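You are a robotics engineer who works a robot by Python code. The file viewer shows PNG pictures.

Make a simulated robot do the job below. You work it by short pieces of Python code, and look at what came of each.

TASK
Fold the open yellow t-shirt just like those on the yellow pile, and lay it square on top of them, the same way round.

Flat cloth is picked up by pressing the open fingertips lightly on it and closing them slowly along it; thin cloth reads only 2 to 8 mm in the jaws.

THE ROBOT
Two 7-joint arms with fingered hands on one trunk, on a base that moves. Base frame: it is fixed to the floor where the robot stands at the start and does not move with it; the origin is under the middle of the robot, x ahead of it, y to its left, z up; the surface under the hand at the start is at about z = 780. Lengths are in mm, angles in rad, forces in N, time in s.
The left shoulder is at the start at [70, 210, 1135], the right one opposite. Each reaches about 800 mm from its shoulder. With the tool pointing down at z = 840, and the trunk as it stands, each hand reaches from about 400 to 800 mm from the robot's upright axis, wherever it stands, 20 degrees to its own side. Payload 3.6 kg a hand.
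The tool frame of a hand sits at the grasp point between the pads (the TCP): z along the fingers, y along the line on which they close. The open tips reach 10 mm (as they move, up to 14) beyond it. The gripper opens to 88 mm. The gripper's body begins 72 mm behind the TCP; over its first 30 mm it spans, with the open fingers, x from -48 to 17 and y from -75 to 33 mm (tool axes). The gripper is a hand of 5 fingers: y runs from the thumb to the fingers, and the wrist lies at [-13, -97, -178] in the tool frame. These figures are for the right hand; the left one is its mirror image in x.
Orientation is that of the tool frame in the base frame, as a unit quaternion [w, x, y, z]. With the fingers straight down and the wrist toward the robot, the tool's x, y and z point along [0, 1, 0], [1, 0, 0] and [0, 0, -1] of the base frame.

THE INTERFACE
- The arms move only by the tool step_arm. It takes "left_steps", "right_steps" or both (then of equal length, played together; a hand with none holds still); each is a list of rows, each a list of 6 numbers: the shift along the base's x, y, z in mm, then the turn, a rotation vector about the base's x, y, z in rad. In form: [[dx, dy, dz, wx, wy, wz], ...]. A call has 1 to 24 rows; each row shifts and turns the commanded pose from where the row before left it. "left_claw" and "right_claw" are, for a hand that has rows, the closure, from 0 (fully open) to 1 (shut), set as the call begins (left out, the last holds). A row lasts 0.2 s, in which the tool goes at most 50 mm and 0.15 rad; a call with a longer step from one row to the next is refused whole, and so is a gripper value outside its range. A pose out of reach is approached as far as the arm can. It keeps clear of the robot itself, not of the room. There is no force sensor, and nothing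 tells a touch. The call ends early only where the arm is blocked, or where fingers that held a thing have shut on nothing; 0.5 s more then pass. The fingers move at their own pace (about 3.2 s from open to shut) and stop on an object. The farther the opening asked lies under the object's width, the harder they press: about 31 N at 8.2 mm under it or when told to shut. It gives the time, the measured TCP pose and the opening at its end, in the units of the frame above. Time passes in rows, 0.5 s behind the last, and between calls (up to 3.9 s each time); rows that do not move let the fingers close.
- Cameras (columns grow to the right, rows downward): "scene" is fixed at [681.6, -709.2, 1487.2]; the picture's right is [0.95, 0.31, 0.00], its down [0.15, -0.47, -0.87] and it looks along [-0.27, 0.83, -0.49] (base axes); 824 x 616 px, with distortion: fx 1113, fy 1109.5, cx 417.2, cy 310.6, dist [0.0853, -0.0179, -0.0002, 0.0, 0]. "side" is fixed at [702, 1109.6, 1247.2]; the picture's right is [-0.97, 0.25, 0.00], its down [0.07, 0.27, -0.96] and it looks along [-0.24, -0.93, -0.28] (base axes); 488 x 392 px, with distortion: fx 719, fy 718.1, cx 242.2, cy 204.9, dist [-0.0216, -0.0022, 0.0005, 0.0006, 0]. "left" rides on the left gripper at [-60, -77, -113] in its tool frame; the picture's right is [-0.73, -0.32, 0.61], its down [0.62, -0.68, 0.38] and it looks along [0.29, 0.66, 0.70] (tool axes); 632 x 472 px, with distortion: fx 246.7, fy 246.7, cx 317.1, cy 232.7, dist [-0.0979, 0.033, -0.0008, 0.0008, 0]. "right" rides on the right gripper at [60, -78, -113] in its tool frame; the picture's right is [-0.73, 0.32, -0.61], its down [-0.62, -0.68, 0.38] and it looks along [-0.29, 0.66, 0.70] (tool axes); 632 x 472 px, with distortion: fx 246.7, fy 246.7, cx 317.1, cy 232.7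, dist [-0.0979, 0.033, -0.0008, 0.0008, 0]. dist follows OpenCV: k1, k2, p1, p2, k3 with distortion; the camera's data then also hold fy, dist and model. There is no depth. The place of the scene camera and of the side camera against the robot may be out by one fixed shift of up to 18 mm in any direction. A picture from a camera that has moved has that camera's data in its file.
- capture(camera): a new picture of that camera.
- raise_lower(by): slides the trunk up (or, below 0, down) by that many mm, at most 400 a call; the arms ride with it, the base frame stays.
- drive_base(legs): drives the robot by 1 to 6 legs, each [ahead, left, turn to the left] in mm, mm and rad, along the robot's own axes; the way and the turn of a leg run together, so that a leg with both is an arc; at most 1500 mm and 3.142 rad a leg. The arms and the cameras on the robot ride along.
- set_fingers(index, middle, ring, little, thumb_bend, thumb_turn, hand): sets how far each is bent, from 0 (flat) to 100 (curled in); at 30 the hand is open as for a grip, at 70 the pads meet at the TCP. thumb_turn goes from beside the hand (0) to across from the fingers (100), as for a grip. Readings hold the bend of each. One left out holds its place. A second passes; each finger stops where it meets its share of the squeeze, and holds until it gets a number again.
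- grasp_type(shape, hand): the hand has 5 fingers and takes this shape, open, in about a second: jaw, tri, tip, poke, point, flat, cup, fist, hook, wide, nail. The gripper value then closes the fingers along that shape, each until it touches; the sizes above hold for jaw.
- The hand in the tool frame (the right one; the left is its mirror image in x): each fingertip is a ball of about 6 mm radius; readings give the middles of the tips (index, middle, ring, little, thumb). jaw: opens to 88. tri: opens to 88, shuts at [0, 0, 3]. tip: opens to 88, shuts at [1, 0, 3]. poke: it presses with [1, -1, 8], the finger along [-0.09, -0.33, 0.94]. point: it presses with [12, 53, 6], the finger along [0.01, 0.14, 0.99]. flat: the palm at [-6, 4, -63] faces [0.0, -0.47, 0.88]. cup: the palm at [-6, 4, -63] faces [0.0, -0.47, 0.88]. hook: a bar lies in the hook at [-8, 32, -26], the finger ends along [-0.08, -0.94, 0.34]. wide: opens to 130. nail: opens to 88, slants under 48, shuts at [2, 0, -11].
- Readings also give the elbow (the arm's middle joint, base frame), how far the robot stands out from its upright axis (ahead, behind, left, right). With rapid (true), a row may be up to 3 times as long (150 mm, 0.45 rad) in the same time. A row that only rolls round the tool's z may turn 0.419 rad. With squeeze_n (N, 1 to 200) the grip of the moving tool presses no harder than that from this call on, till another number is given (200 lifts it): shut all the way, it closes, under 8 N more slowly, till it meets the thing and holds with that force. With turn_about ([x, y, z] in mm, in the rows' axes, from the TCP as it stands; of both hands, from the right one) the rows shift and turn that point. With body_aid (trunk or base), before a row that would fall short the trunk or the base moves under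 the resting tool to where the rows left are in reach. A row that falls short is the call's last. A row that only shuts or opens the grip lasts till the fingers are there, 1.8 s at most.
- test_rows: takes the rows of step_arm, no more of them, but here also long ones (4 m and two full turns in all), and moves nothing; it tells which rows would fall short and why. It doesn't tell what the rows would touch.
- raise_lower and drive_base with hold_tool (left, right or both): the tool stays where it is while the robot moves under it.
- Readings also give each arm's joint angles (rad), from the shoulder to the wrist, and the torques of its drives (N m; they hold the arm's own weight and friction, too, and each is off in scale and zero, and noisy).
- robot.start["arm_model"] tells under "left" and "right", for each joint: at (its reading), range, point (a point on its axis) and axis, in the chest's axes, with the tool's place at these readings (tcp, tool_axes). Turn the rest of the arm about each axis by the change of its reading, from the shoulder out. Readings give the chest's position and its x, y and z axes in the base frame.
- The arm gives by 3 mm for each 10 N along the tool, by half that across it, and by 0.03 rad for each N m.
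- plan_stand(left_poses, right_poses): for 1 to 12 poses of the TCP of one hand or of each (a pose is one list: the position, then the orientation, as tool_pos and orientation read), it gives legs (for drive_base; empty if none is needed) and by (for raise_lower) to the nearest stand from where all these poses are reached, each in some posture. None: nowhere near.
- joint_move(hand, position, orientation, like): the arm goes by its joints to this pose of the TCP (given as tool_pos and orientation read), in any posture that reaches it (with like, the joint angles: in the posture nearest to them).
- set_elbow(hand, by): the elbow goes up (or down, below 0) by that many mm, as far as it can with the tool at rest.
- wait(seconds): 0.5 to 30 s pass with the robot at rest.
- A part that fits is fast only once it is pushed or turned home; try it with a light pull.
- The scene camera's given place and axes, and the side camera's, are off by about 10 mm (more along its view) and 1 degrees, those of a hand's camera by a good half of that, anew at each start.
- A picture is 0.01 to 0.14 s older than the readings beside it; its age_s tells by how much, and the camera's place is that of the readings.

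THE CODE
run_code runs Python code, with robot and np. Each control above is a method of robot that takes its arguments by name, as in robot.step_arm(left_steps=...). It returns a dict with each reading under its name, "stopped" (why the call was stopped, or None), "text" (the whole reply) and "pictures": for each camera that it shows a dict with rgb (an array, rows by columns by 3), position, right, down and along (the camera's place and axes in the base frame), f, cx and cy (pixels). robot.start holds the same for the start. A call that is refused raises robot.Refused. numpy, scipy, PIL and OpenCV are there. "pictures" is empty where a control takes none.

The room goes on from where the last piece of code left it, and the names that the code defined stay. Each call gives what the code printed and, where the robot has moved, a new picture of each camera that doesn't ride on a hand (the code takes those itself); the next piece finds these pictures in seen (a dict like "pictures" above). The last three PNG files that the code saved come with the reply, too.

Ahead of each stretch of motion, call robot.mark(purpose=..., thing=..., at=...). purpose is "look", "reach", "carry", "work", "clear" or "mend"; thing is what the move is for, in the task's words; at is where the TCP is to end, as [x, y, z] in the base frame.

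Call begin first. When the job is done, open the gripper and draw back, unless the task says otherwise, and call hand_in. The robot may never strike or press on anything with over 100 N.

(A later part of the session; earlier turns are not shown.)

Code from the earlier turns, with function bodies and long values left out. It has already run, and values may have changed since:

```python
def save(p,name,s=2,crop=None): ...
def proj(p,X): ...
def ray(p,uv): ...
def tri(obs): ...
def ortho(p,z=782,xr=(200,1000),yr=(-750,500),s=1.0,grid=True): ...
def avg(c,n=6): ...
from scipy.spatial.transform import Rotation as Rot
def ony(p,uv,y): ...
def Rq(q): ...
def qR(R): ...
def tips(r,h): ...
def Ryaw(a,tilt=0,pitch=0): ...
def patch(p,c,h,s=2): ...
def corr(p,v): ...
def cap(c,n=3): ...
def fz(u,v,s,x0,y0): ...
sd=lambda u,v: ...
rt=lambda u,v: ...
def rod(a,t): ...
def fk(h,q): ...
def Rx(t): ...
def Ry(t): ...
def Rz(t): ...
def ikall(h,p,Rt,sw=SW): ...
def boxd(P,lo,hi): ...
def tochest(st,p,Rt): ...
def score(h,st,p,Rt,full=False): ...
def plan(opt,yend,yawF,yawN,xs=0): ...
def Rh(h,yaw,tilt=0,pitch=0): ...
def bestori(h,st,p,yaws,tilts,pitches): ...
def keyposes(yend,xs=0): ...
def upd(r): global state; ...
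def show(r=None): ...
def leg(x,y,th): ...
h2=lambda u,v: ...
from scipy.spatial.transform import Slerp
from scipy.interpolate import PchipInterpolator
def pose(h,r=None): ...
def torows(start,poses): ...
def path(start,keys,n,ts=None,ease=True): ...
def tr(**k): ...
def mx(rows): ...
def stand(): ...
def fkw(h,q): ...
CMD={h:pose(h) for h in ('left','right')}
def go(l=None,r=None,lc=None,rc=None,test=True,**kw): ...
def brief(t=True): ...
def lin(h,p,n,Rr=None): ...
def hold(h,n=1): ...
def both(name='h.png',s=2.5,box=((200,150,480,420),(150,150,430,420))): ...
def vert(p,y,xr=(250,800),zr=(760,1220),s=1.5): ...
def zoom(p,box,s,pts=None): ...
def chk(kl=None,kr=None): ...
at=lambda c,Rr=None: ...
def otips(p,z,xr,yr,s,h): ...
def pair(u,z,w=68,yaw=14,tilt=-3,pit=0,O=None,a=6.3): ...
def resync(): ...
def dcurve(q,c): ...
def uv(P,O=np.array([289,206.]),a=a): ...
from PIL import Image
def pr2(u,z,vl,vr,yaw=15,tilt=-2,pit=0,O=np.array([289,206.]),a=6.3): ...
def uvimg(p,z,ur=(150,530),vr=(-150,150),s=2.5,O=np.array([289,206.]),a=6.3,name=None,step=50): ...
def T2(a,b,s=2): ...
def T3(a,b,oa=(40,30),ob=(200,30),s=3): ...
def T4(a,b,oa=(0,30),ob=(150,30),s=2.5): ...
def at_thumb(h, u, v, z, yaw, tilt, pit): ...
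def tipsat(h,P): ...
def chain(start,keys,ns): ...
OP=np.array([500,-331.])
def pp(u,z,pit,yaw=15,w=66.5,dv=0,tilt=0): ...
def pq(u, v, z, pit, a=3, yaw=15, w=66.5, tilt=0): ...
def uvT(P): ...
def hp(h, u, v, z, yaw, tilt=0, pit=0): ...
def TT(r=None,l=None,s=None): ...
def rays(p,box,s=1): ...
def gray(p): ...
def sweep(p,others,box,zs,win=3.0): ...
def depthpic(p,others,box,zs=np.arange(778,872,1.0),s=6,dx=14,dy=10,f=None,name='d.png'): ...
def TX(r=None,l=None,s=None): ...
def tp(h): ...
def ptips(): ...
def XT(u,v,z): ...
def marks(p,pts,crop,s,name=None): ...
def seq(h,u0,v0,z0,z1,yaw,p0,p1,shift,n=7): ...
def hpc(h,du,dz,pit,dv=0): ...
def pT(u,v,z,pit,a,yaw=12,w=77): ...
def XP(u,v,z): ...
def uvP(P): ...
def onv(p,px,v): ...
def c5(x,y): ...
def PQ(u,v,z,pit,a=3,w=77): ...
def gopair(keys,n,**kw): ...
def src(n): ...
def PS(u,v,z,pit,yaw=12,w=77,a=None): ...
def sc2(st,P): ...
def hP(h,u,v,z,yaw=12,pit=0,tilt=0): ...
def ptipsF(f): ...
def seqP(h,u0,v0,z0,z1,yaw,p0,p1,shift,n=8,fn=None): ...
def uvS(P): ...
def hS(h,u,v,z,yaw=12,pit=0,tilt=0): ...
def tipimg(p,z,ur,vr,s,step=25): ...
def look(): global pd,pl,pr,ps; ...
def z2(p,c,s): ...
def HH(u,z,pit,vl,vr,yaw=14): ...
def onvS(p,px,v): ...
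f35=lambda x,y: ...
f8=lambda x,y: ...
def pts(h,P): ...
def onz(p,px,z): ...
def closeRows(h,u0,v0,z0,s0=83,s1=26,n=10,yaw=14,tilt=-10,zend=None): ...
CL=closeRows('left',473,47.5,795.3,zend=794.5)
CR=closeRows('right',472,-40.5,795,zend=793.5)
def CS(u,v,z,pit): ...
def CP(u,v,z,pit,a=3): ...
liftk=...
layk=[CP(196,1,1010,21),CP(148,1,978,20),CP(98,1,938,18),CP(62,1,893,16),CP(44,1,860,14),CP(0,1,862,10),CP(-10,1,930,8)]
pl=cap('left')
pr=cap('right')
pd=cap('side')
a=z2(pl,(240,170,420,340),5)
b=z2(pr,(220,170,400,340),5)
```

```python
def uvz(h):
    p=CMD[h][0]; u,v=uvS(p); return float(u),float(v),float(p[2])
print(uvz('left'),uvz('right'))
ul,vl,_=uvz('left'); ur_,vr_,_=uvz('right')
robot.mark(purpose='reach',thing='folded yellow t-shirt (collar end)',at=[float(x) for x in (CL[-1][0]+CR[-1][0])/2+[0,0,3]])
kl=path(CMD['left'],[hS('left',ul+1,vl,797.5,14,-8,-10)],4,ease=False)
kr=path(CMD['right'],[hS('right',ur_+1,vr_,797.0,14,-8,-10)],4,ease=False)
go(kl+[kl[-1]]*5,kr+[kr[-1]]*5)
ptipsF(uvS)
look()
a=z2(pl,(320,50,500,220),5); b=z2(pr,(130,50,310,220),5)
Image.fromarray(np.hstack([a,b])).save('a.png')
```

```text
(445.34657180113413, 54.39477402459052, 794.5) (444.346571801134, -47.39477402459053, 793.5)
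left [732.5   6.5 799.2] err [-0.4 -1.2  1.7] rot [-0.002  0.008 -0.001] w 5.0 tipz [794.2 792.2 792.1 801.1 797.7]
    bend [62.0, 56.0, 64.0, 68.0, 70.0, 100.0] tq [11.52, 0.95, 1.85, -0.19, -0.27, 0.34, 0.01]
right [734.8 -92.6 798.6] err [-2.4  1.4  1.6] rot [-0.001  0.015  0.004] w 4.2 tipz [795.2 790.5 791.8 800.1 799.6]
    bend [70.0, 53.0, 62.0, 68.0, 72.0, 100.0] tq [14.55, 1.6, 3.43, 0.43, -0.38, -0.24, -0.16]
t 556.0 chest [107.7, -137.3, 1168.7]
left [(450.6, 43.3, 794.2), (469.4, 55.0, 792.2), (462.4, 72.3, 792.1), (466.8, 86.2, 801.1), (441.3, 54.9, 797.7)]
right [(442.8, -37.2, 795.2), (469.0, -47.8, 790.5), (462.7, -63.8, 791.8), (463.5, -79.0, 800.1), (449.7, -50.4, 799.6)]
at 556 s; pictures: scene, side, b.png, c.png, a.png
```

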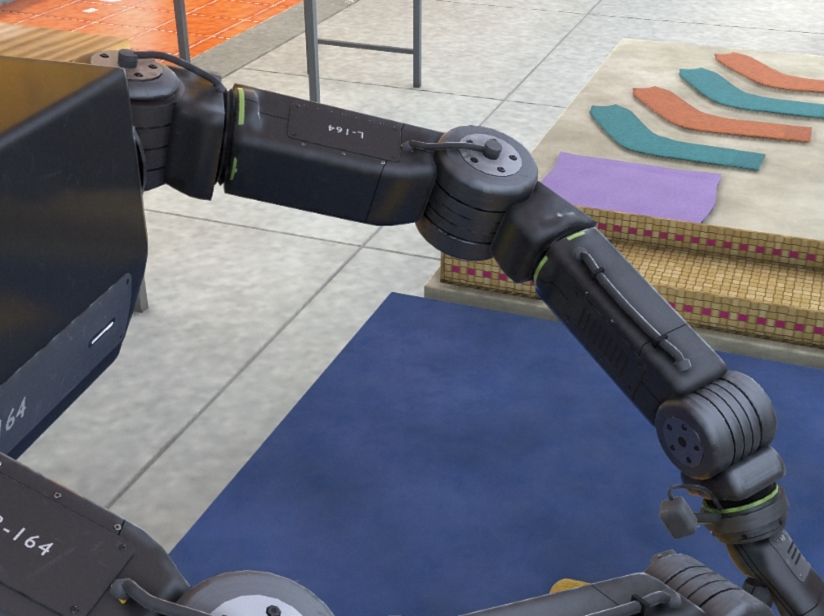

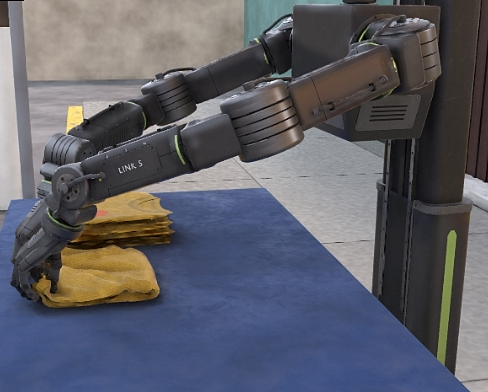

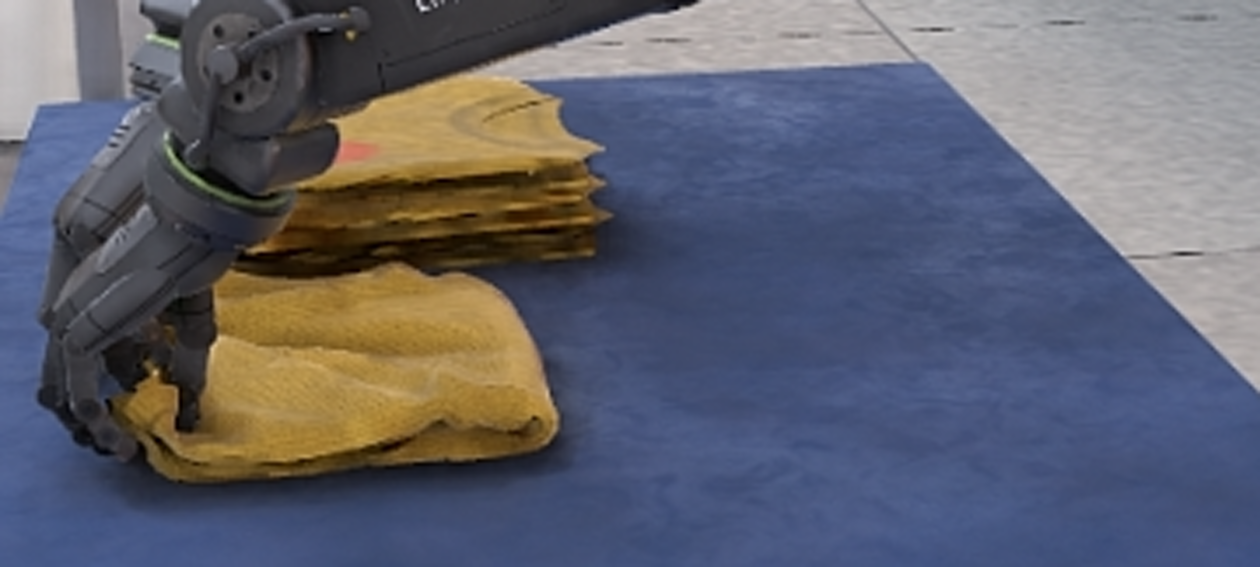

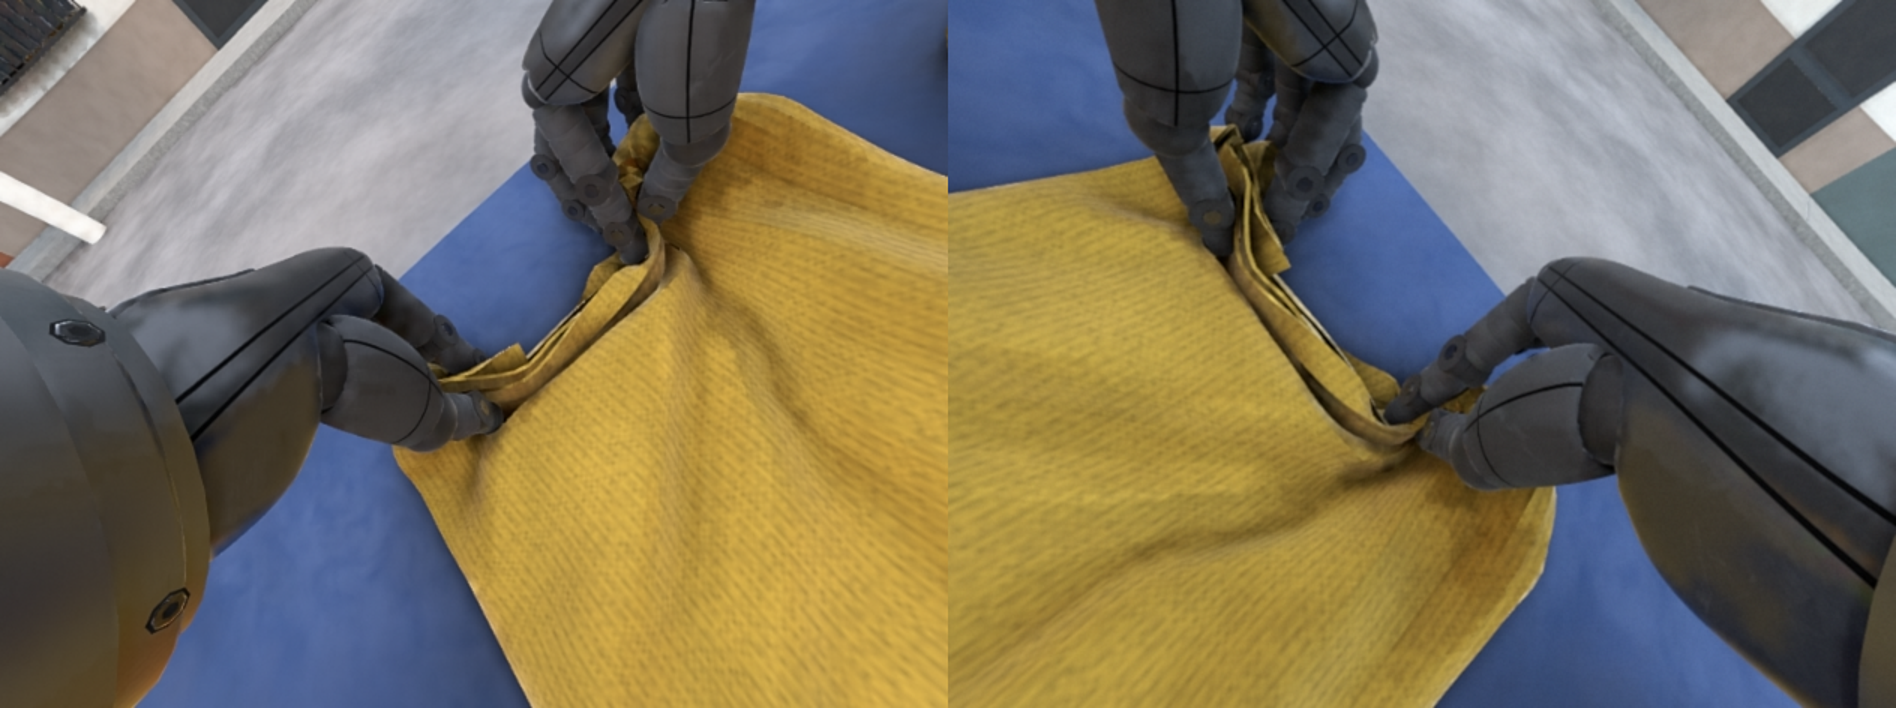

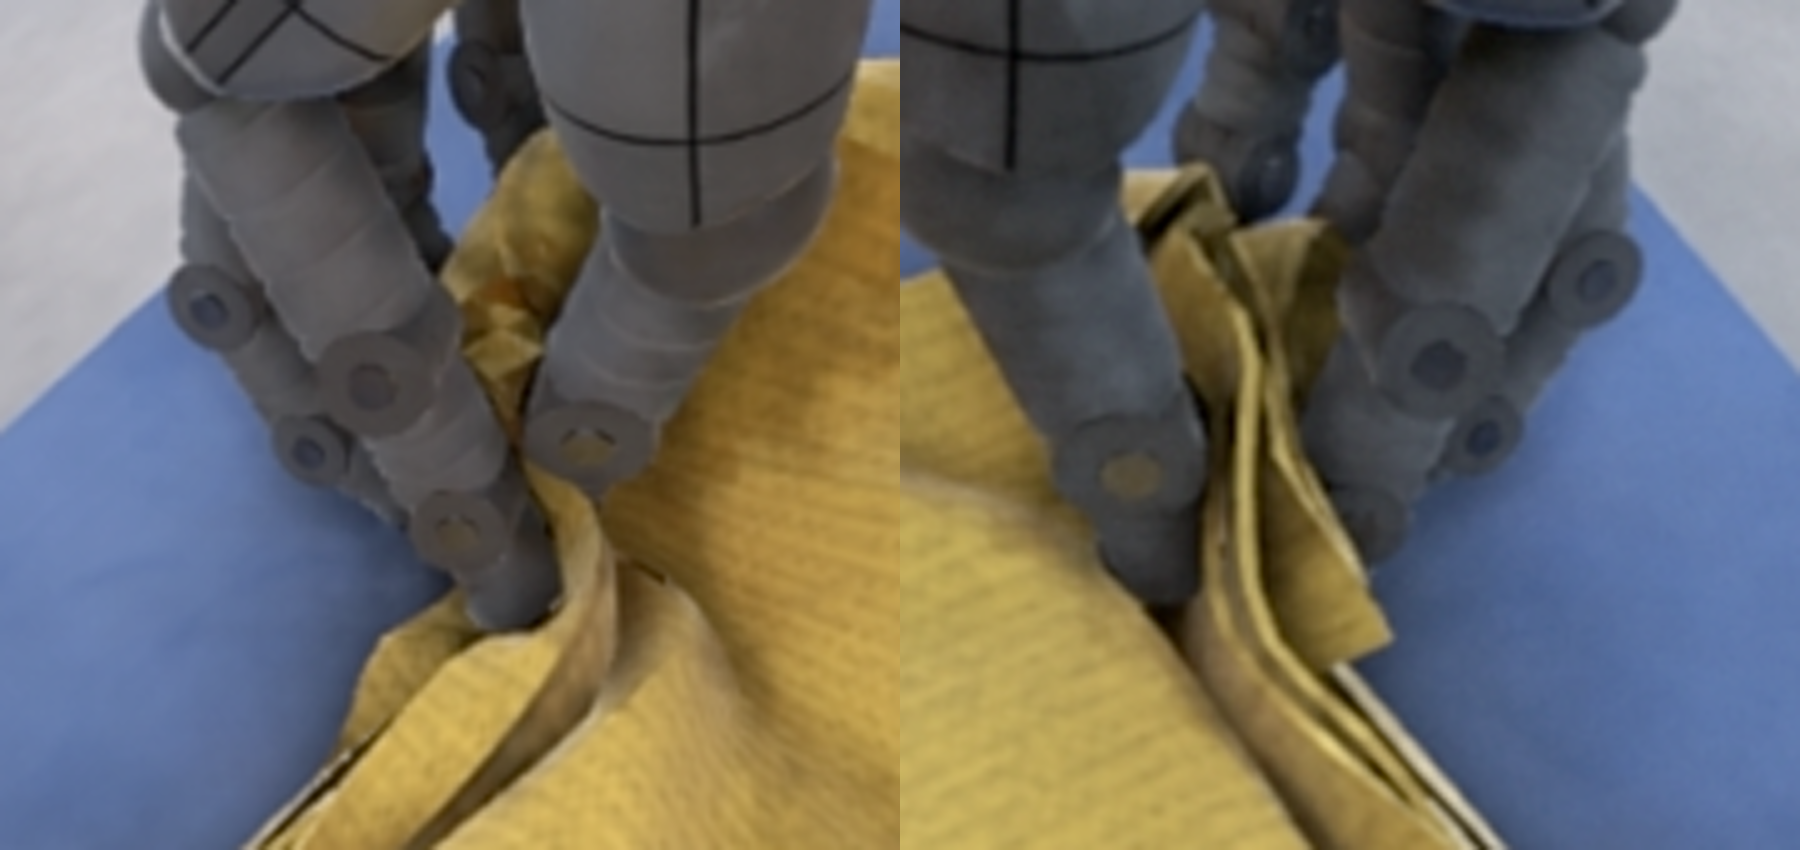

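```python
robot.mark(purpose='carry',thing='folded yellow t-shirt',at=[float(x) for x in (layk[4][0][0]+layk[4][1][0])/2])
gopair([CS(444,3.5,835,-8)],7)
ptipsF(uvS)
look()
a=z2(pl,(320,50,500,220),5); b=z2(pr,(130,50,310,220),5)
Image.fromarray(np.hstack([a,b])).save('a.png')
```

```text
left [730.9   6.6 834. ] err [ 0.4 -1.6 -1. ] rot [-0.002  0.008  0.001] w 4.0 tipz [829.3 827.8 827.5 835.6 832.6]
    bend [61.0, 57.0, 66.0, 69.0, 70.0, 100.0] tq [13.8, 2.04, 2.78, -0.21, -0.26, 0.0, -0.04]
right [734.  -94.2 834.7] err [-1.9  0.5 -0.3] rot [-0.001  0.015  0.004] w 5.5 tipz [831.3 826.6 827.9 836.2 835.7]
    bend [70.0, 53.0, 62.0, 68.0, 72.0, 100.0] tq [17.76, 0.93, 5.24, 0.69, -0.4, -0.03, -0.16]
t 558.1 chest [109.5, -137.5, 1168.6]
left [(450.0, 43.1, 829.3), (467.2, 55.0, 827.8), (459.6, 73.5, 827.5), (464.3, 86.6, 835.6), (441.1, 53.9, 832.6)]
right [(441.9, -38.8, 831.3), (468.1, -49.4, 826.6), (461.8, -65.4, 827.9), (462.6, -80.6, 836.2), (448.8, -52.0, 835.7)]
at 558 s; pictures: scene, side, b.png, c.png, a.png
```

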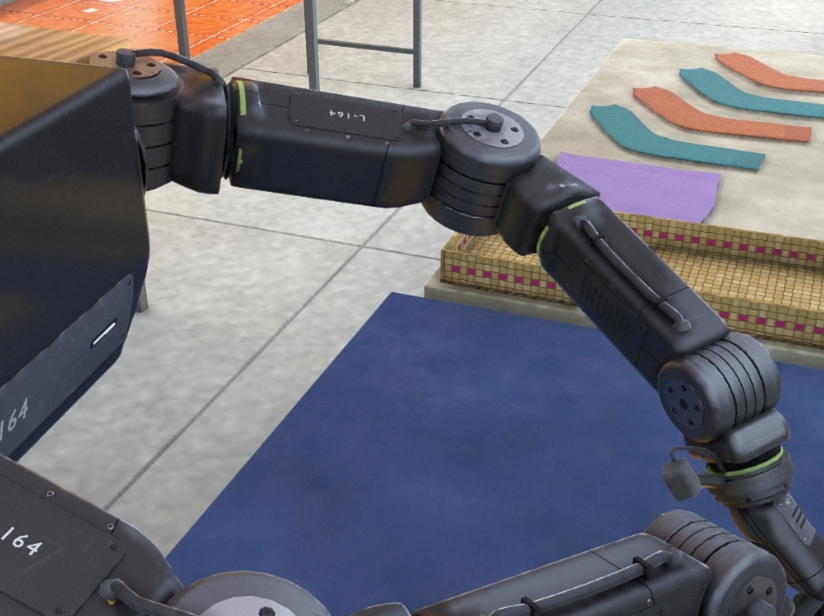

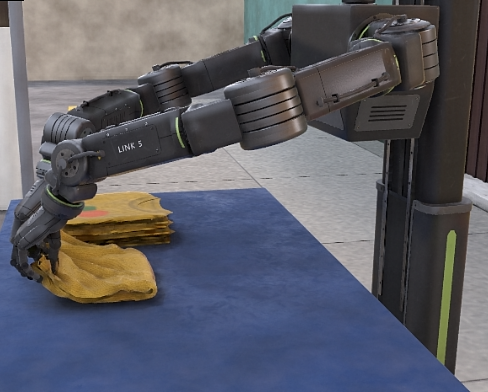

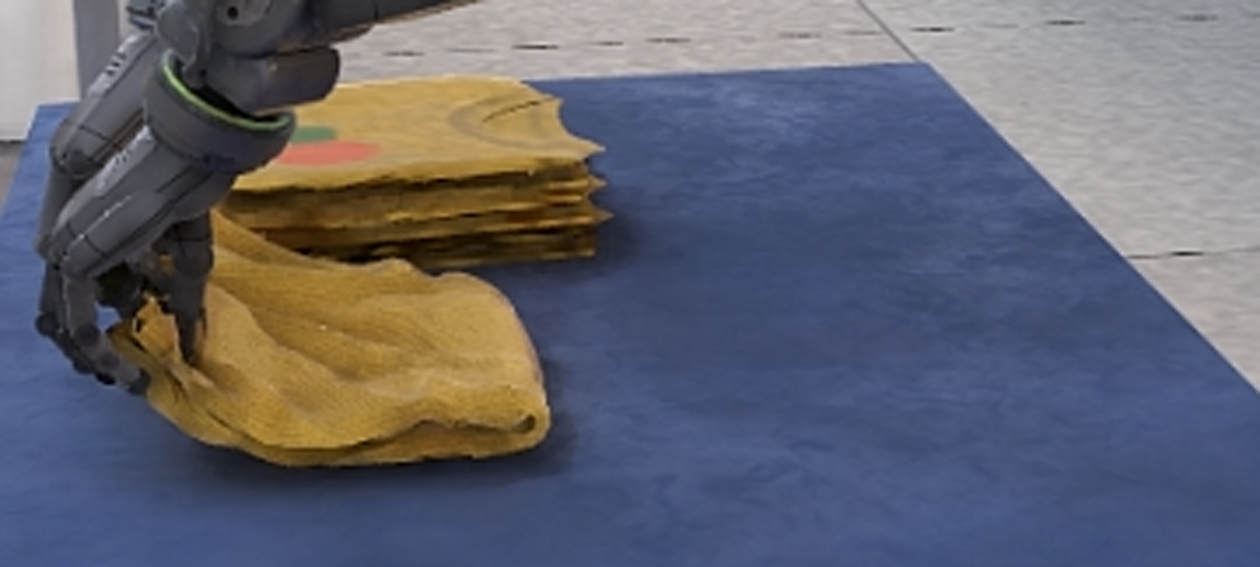

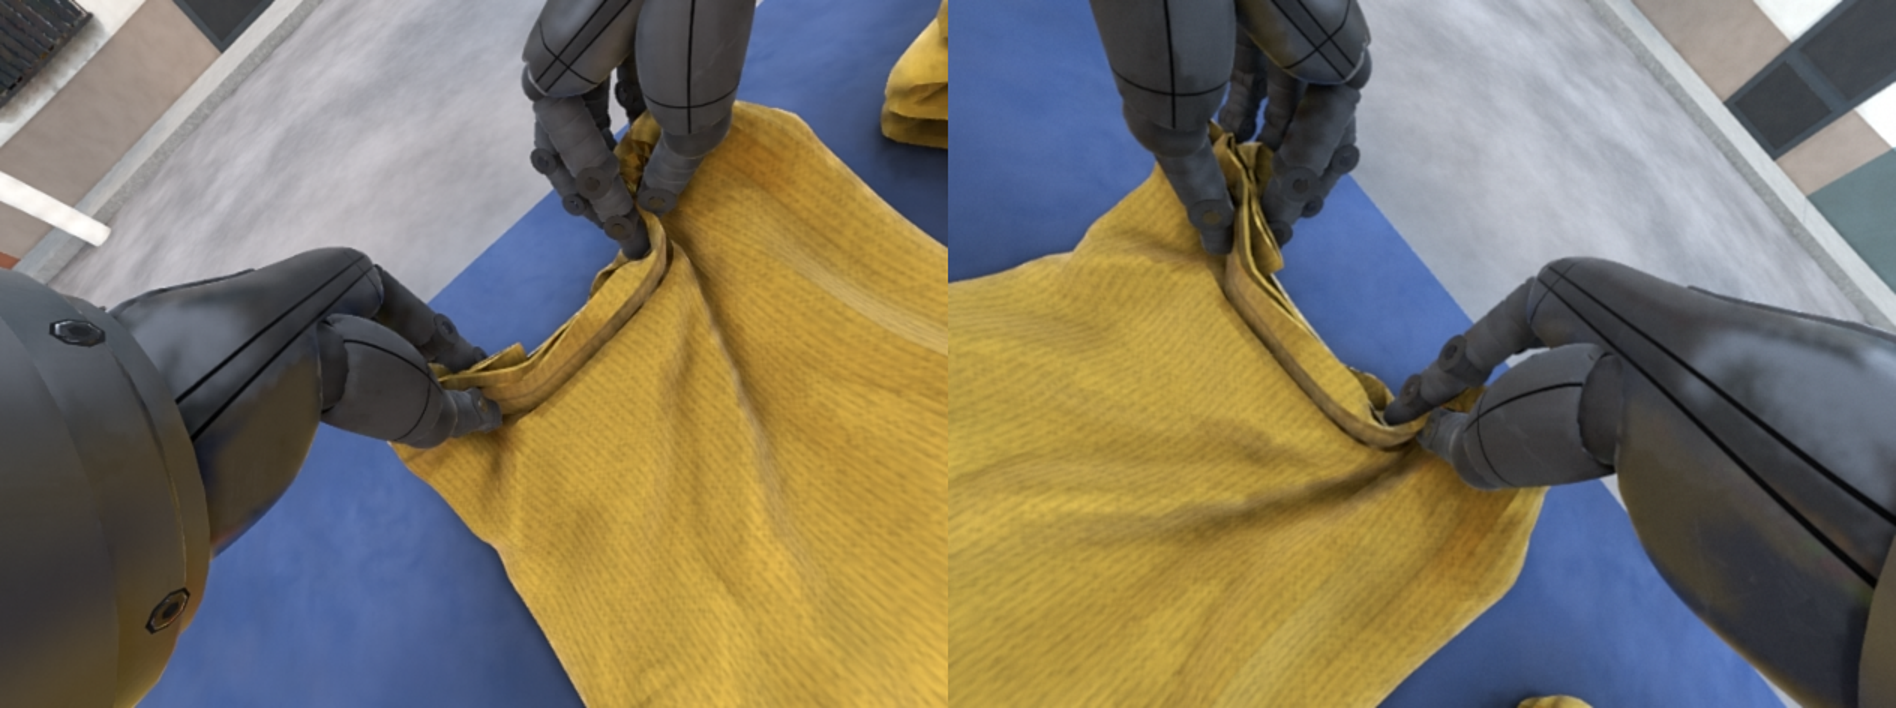

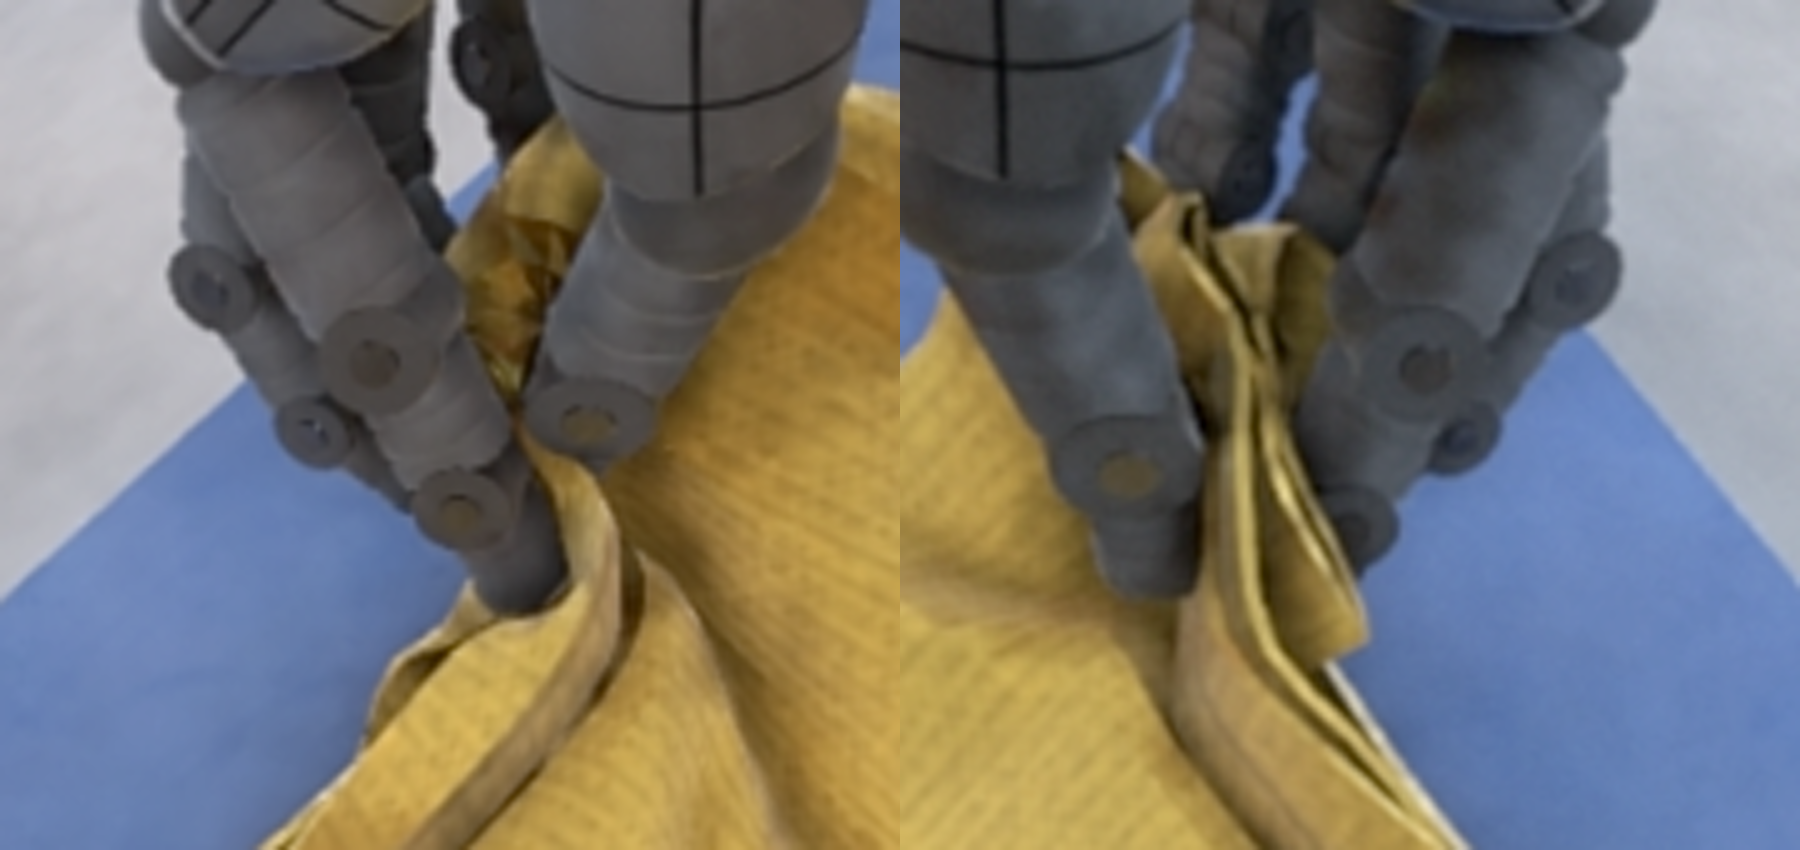

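```python
keys=liftk[1:]+layk[:3]
L=path(CMD['left'],[k[0] for k in keys],24); R_=path(CMD['right'],[k[1] for k in keys],24)
rows=np.array(torows(CMD['left'],L)); print(np.linalg.norm(rows[:,:3],axis=1).round(0), np.linalg.norm(rows[:,3:],axis=1).round(2))
print([ (round(float(uvP((a[0]+b[0])/2)[0])),round(float(uvP((a[0]+b[0])/2)[1])),round(float(a[0][2]))) for a,b in zip(L,R_)])
print(chk(L,R_))
```

```text
[10. 19. 29. 29. 30. 29. 27. 32. 30. 24. 28. 30. 30. 29. 31. 28. 27. 26.
 31. 29. 29. 29. 19. 10.] [0.02 0.05 0.07 0.07 0.07 0.07 0.06 0.04 0.04 0.01 0.   0.   0.   0.
 0.   0.   0.01 0.01 0.01 0.01 0.01 0.02 0.01 0.01]
[(246, 275, 844), (242, 275, 863), (237, 275, 891), (233, 275, 920), (230, 274, 949), (228, 273, 978), (228, 268, 1004), (227, 250, 1031), (226, 227, 1050), (226, 204, 1056), (226, 176, 1061), (226, 146, 1064), (226, 116, 1066), (226, 86, 1066), (225, 55, 1065), (224, 28, 1063), (223, 5, 1049), (213, 1, 1026), (190, 1, 1005), (166, 1, 990), (143, 1, 974), (120, 1, 956), (105, 1, 944), (98, 1, 938)]
every row is in reach
at 558 s; pictures: scene, side
```

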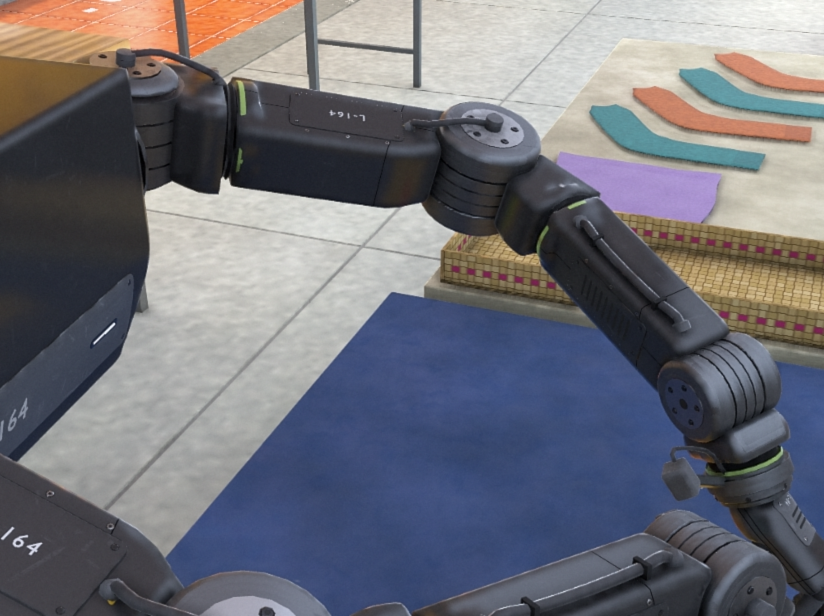

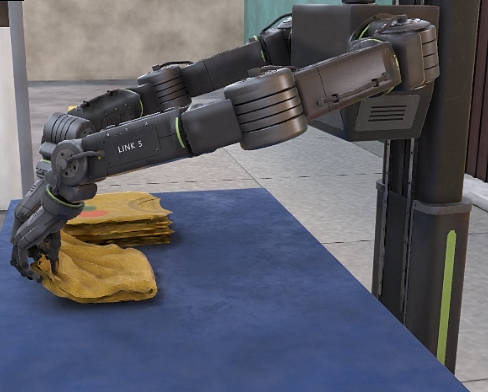

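```python
def pathw(start,keys,w):
    Ps=np.array([start[0]]+[k[0] for k in keys],float);Rs=Rot.from_matrix([start[1]]+[k[1] for k in keys])
    d=np.linalg.norm(np.diff(Ps,axis=0),axis=1)+1e-6;ts=np.r_[0,np.cumsum(d)/d.sum()]
    t=np.clip(np.cumsum(w)/np.sum(w),0,ts[-1])
    return list(zip(PchipInterpolator(ts,Ps)(t),Slerp(ts,Rs)(t).as_matrix()))
w=[0.4,0.8,1.2,1.3,1.3,1.3,1.3,1.3,1.3,1.3,1.3,1.1,0.9,0.7,0.55,0.5,0.55,0.7,0.9,1.0,1.0,0.9,0.7,0.4]
L=pathw(CMD['left'],[k[0] for k in keys],w); R_=pathw(CMD['right'],[k[1] for k in keys],w)
print([ (round(float(uvP((a[0]+b[0])/2)[0])),round(float(uvP((a[0]+b[0])/2)[1])),round(float(a[0][2]))) for a,b in zip(L,R_)])
go(L,R_)
ptipsF(uvP)
look()
save(pd,'b.png',5,(20,110,220,270))
```

```text
[(246, 275, 846), (241, 275, 868), (236, 275, 900), (232, 275, 937), (229, 273, 973), (228, 266, 1007), (227, 242, 1039), (226, 213, 1054), (226, 179, 1061), (226, 141, 1065), (226, 104, 1066), (225, 72, 1065), (225, 45, 1064), (224, 27, 1063), (224, 15, 1060), (223, 4, 1048), (221, 1, 1035), (208, 1, 1020), (188, 1, 1003), (164, 1, 989), (141, 1, 973), (121, 1, 958), (106, 1, 945), (98, 1, 938)]
left [ 594.3 -275.3  937.9] err [-0.8 -1.9 -0.1] rot [0.    0.003 0.001] w 4.0 tipz [936.2 941.7 935.8 943.8 935.1]
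    bend [60.0, 57.0, 67.0, 69.0, 70.0, 100.0] tq [10.53, 0.63, 3.35, 0.65, -0.33, -0.66, -0.02]
right [ 598.6 -377.3  938. ] err [-1.9 -1.  -0. ] rot [0.002 0.007 0.002] w 5.5 tipz [936.5 941.4 937.9 943.9 940.7]
    bend [70.0, 53.0, 62.0, 68.0, 72.0, 100.0] tq [7.46, 5.63, 6.36, 0.27, -0.29, -0.01, -0.13]
t 563.4 chest [108.0, -140.2, 1167.2]
left [(106.2, 40.2, 936.2), (120.3, 54.0, 941.7), (110.7, 71.0, 935.8), (112.7, 85.7, 943.8), (95.5, 51.1, 935.1)]
right [(97.4, -43.6, 936.5), (122.8, -55.3, 941.4), (115.7, -70.6, 937.9), (112.0, -86.5, 943.9), (103.5, -56.3, 940.7)]
at 563 s; pictures: scene, side, a.png, c.png, b.png
```

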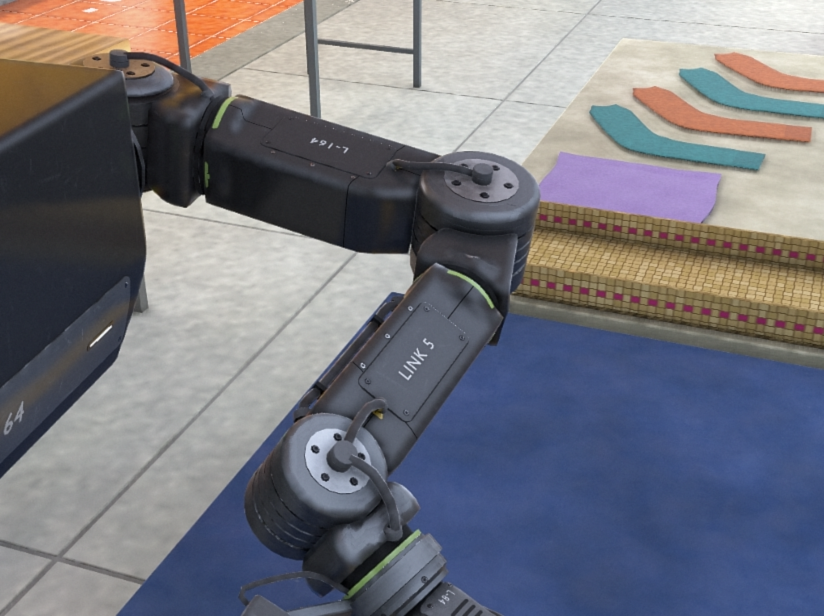

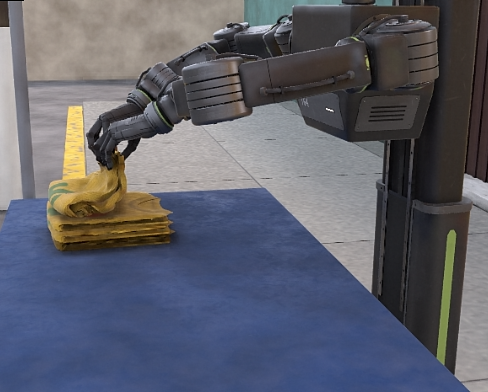

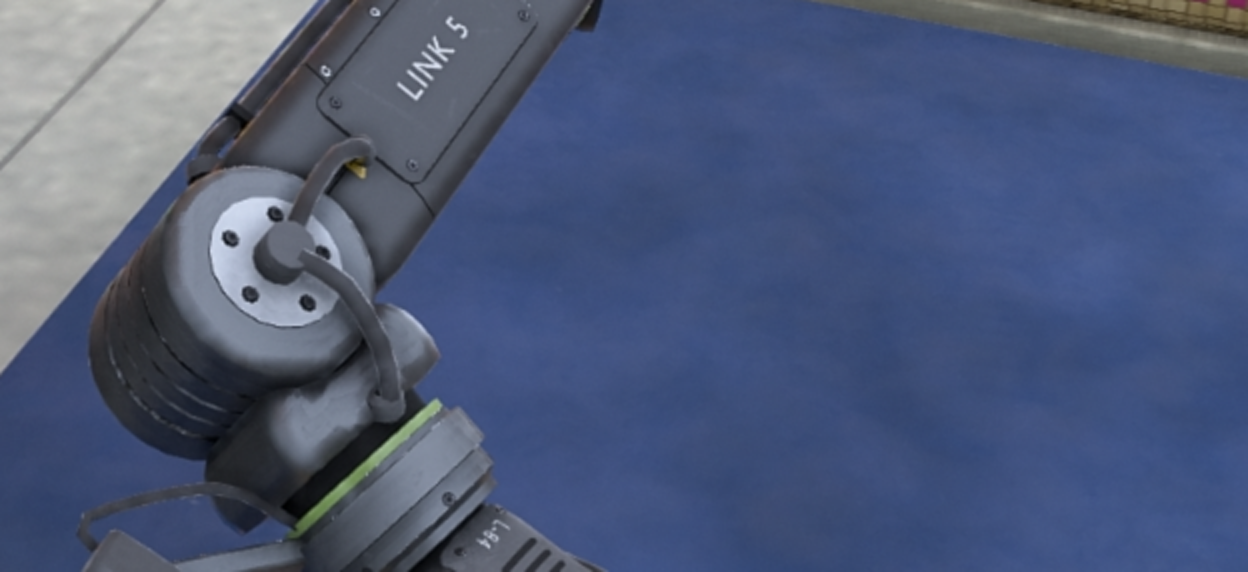

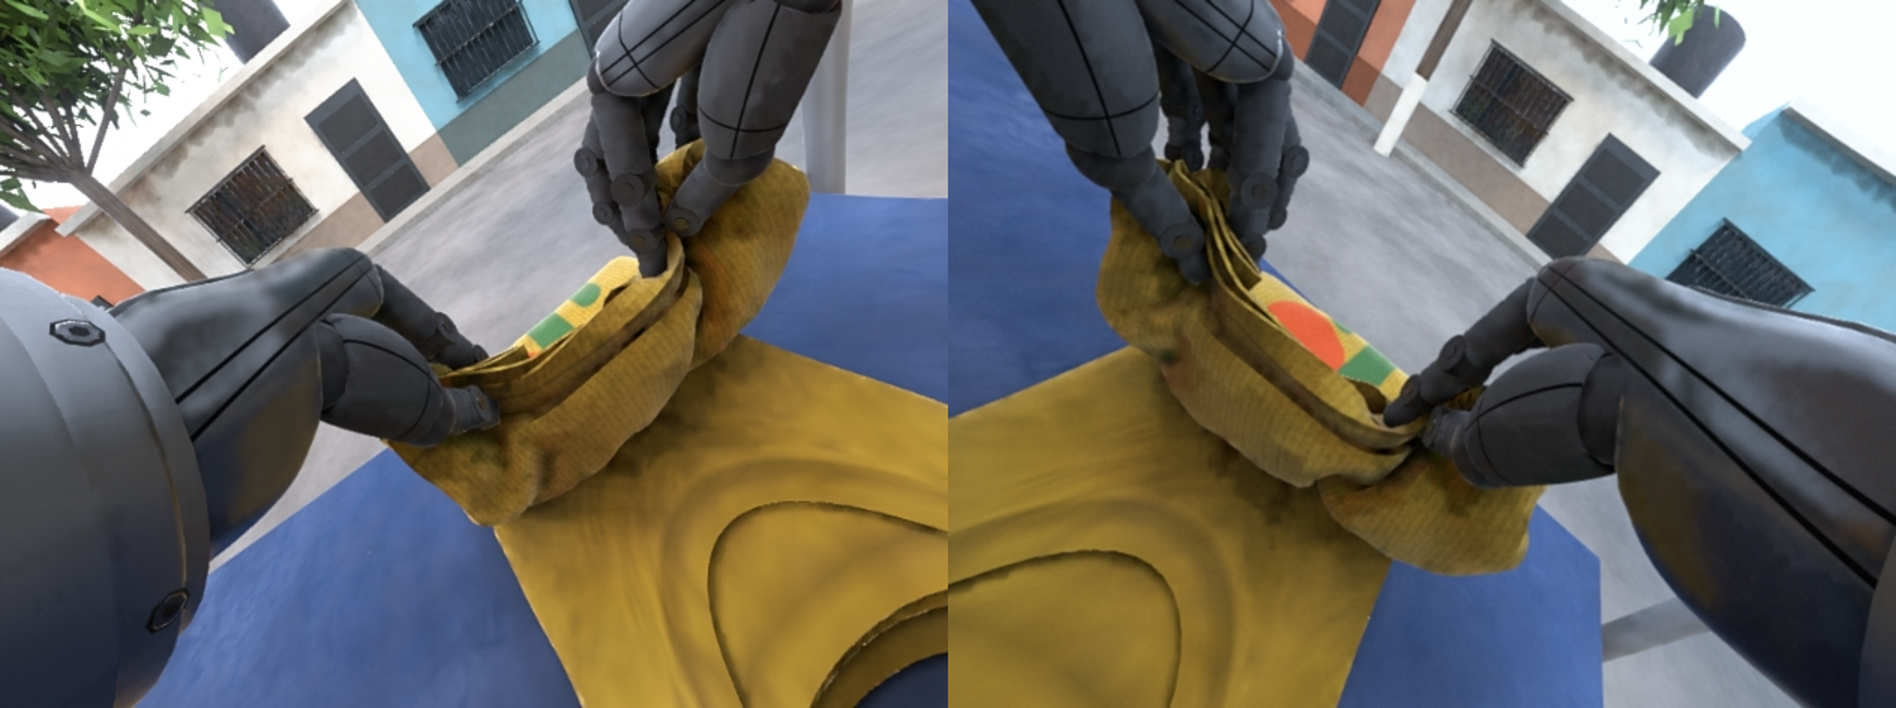

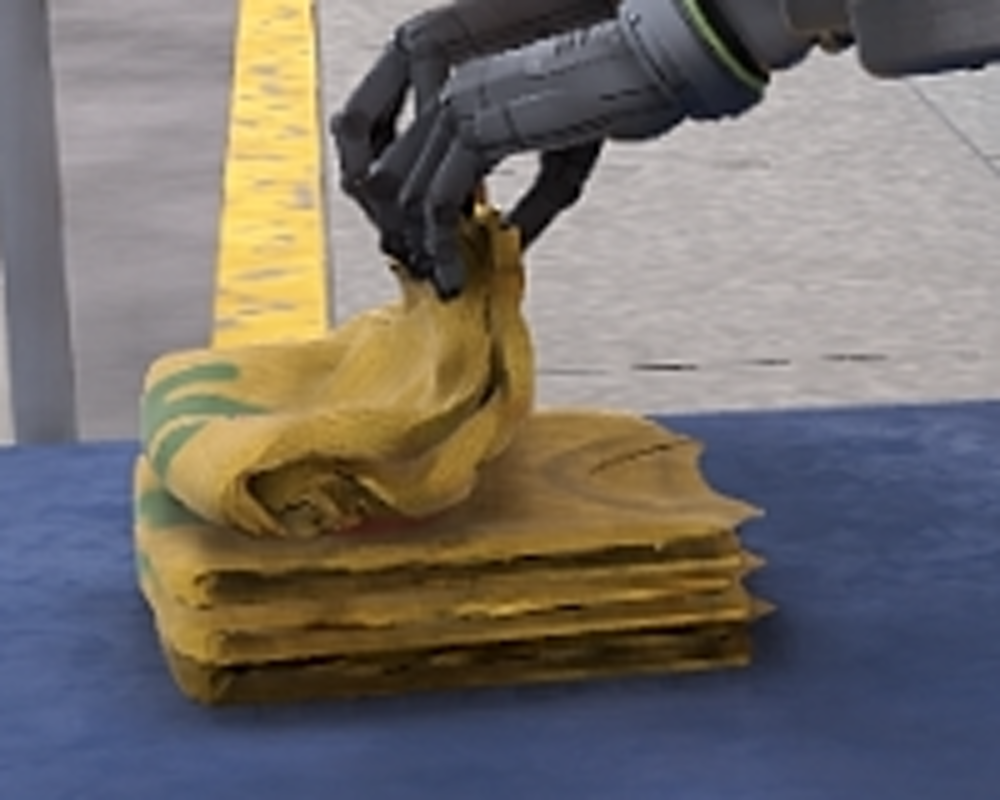

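```python
pd=cap('side',6)
Image.fromarray(z2(pd,(35,140,185,260),9)).save('a.png')
f5=lambda x,y:(20+(x+0.5)/5-0.5,110+(y+0.5)/5-0.5)
for nm,px,vs in [('left corner',(228,480),(60,80,100)),('left bottom',(290,535),(60,80,100)),('mid fold',(148,455),(0,-30,30)),('far corner',(148,375),(-80,-100,-120)),('pile corner',(195,580),(100,)),('pile far',(138,465),(-97,))]:
    print(nm,[ (v,onv(pd,f5(*px),v)) for v in vs])
Image.fromarray(np.hstack([z2(pl,(220,60,580,380),2.6),z2(pr,(60,80,420,400),2.6)])).save('b.png')
```

```text
left corner [(60, array([199.8,  60. , 860.5])), (80, array([200.9,  80. , 866.2])), (100, array([202.1, 100. , 871.9]))]
left bottom [(60, array([177.6,  60. , 836.2])), (80, array([179.1,  80. , 842.2])), (100, array([180.6, 100. , 848.3]))]
mid fold [(0, array([226.8,  -0. , 856.5])), (-30, array([225.7, -30. , 848.2])), (30, array([227.9,  30. , 864.7]))]
far corner [(-80, array([221.5, -80. , 869.2])), (-100, array([ 220.7, -100. ,  864.2])), (-120, array([ 219.9, -120. ,  859.1]))]
pile corner [(100, array([216.7, 100. , 833.8]))]
pile far [(-97, array([227.7, -97. , 825.7]))]
at 563 s; pictures: a.png, b.png
```

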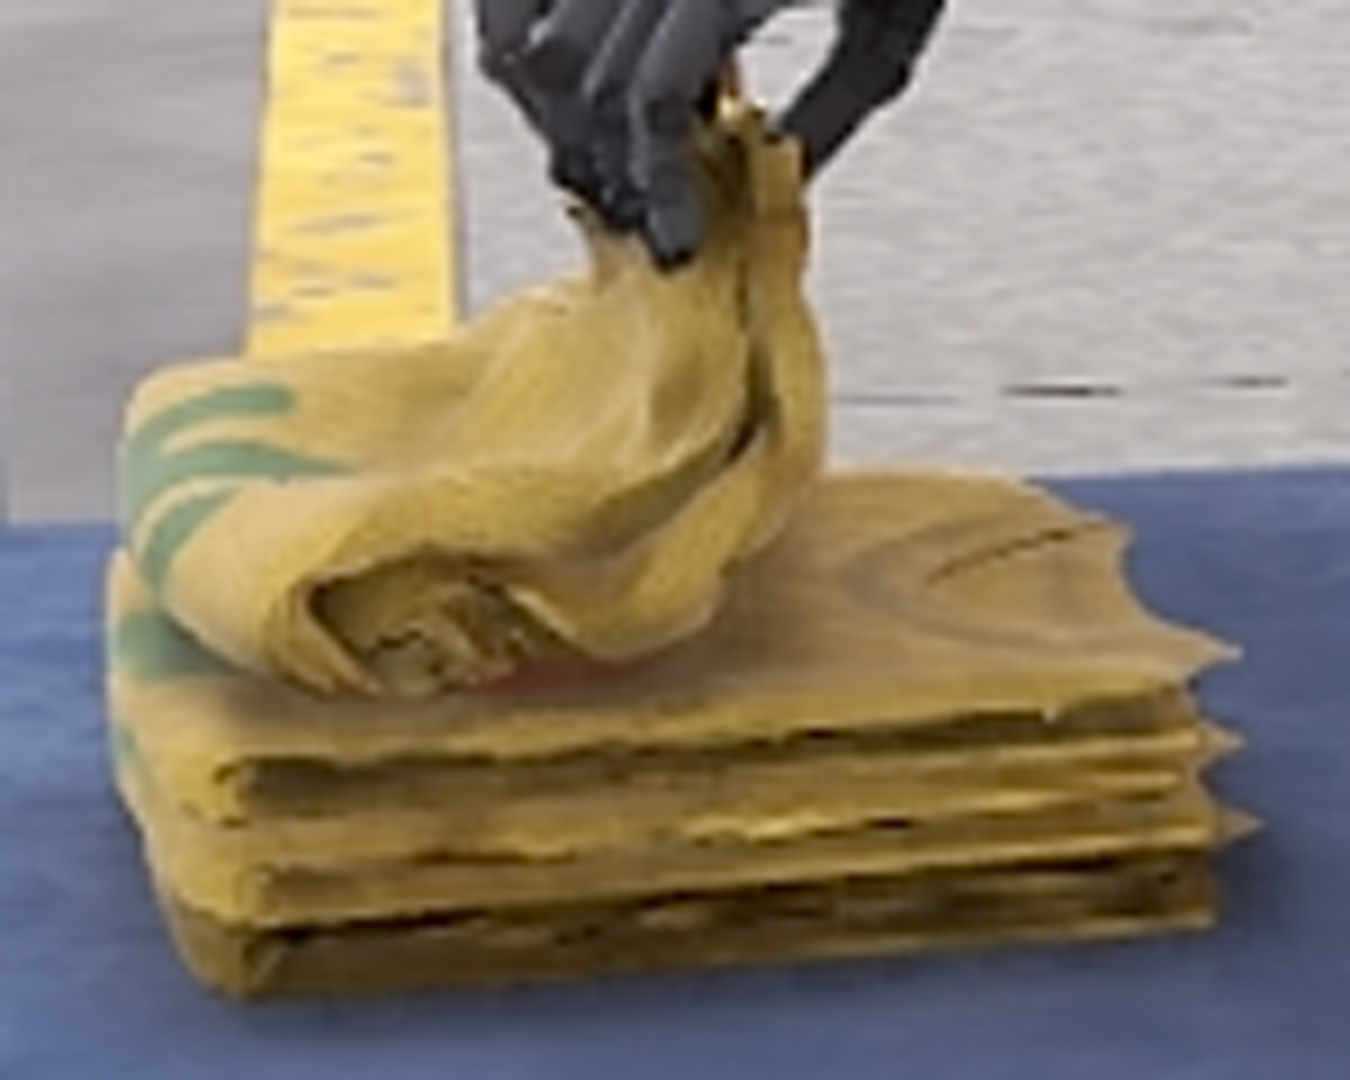

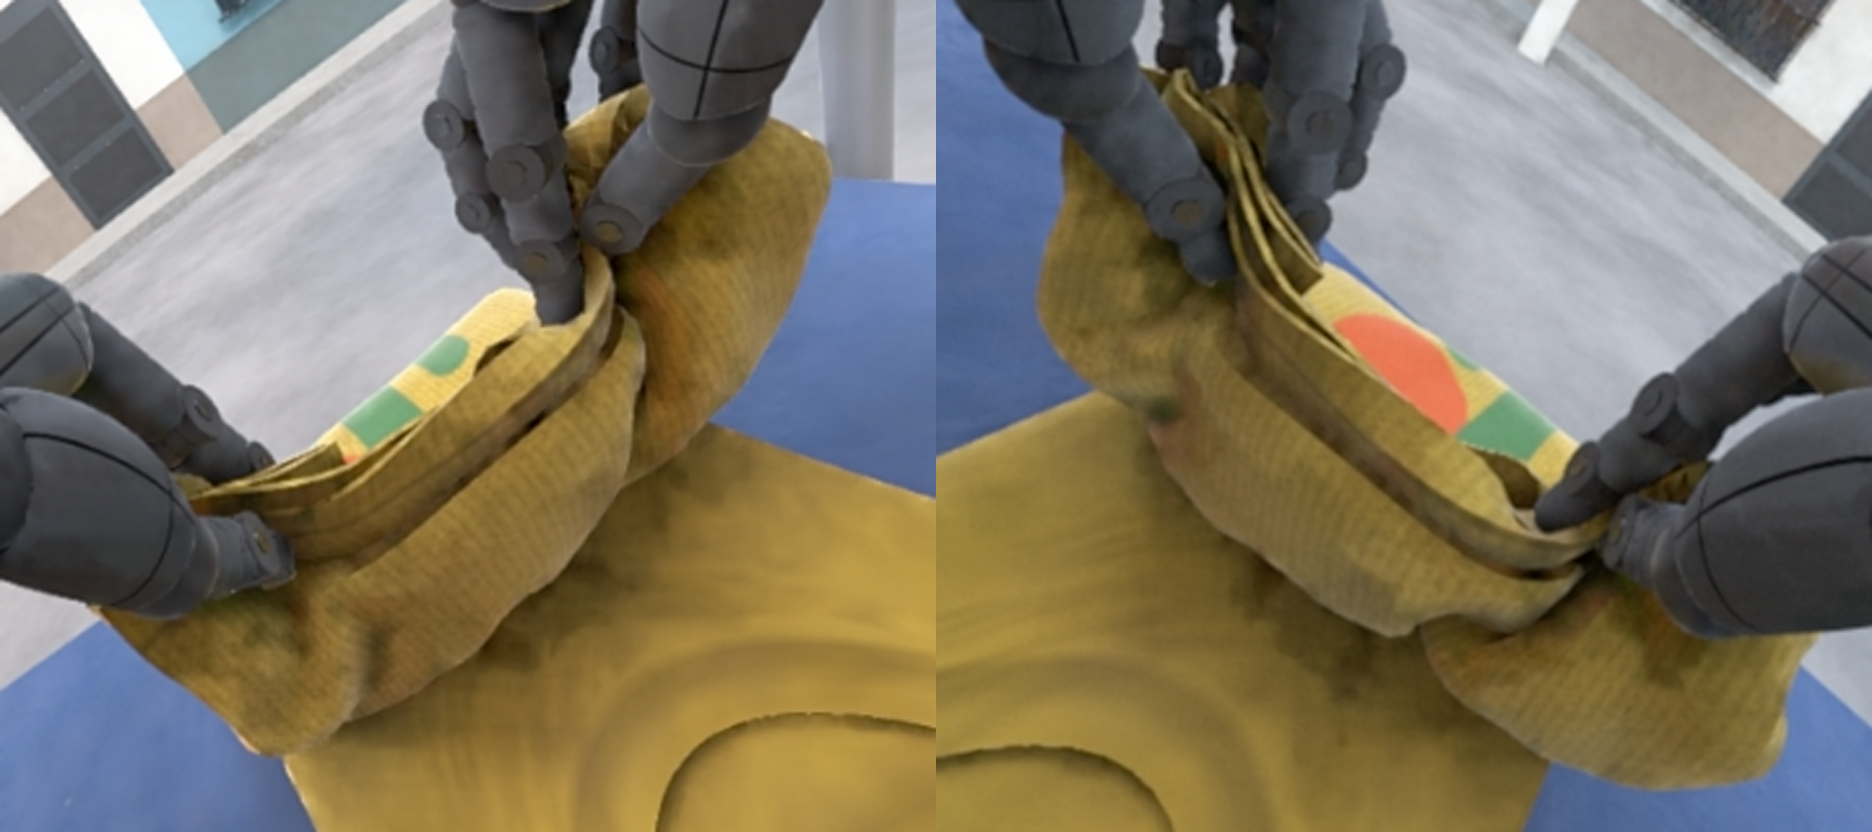

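```python
f9=lambda x,y:(35+(x+0.5)/9-0.5,140+(y+0.5)/9-0.5)
fl=lambda x,y:(220+(x+0.5)/2.6-0.5,60+(y+0.5)/2.6-0.5)
fr=lambda x,y:(60+(x-936+0.5)/2.6-0.5,80+(y+0.5)/2.6-0.5)
def T(obs):
    X,e=tri(obs); return np.round(np.r_[uvP(X),X[2]],1),e
print('arm tip',T([(pd,f9(293,398)),(pl,fl(462,362))]))
print('trunk',T([(pl,fl(385,415)),(pr,fr(1512,430))]))
# views of the print from the hand cameras, on planes
ims=[uvimg(p,z,(100,280),(-140,140),3,O=OP,a=3,step=20) for p,z in [(pl,868),(pr,868)]]
Image.fromarray(np.vstack(ims)).save('a.png')
ims=[uvimg(p,837,(-30,200),(-140,140),3,O=OP,a=3,step=20) for p in (pl,pr)]
Image.fromarray(np.hstack(ims)).save('b.png')
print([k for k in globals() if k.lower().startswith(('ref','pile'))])
```

```text
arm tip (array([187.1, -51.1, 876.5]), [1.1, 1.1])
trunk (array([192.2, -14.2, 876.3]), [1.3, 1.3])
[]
at 563 s; pictures: a.png, b.png
```

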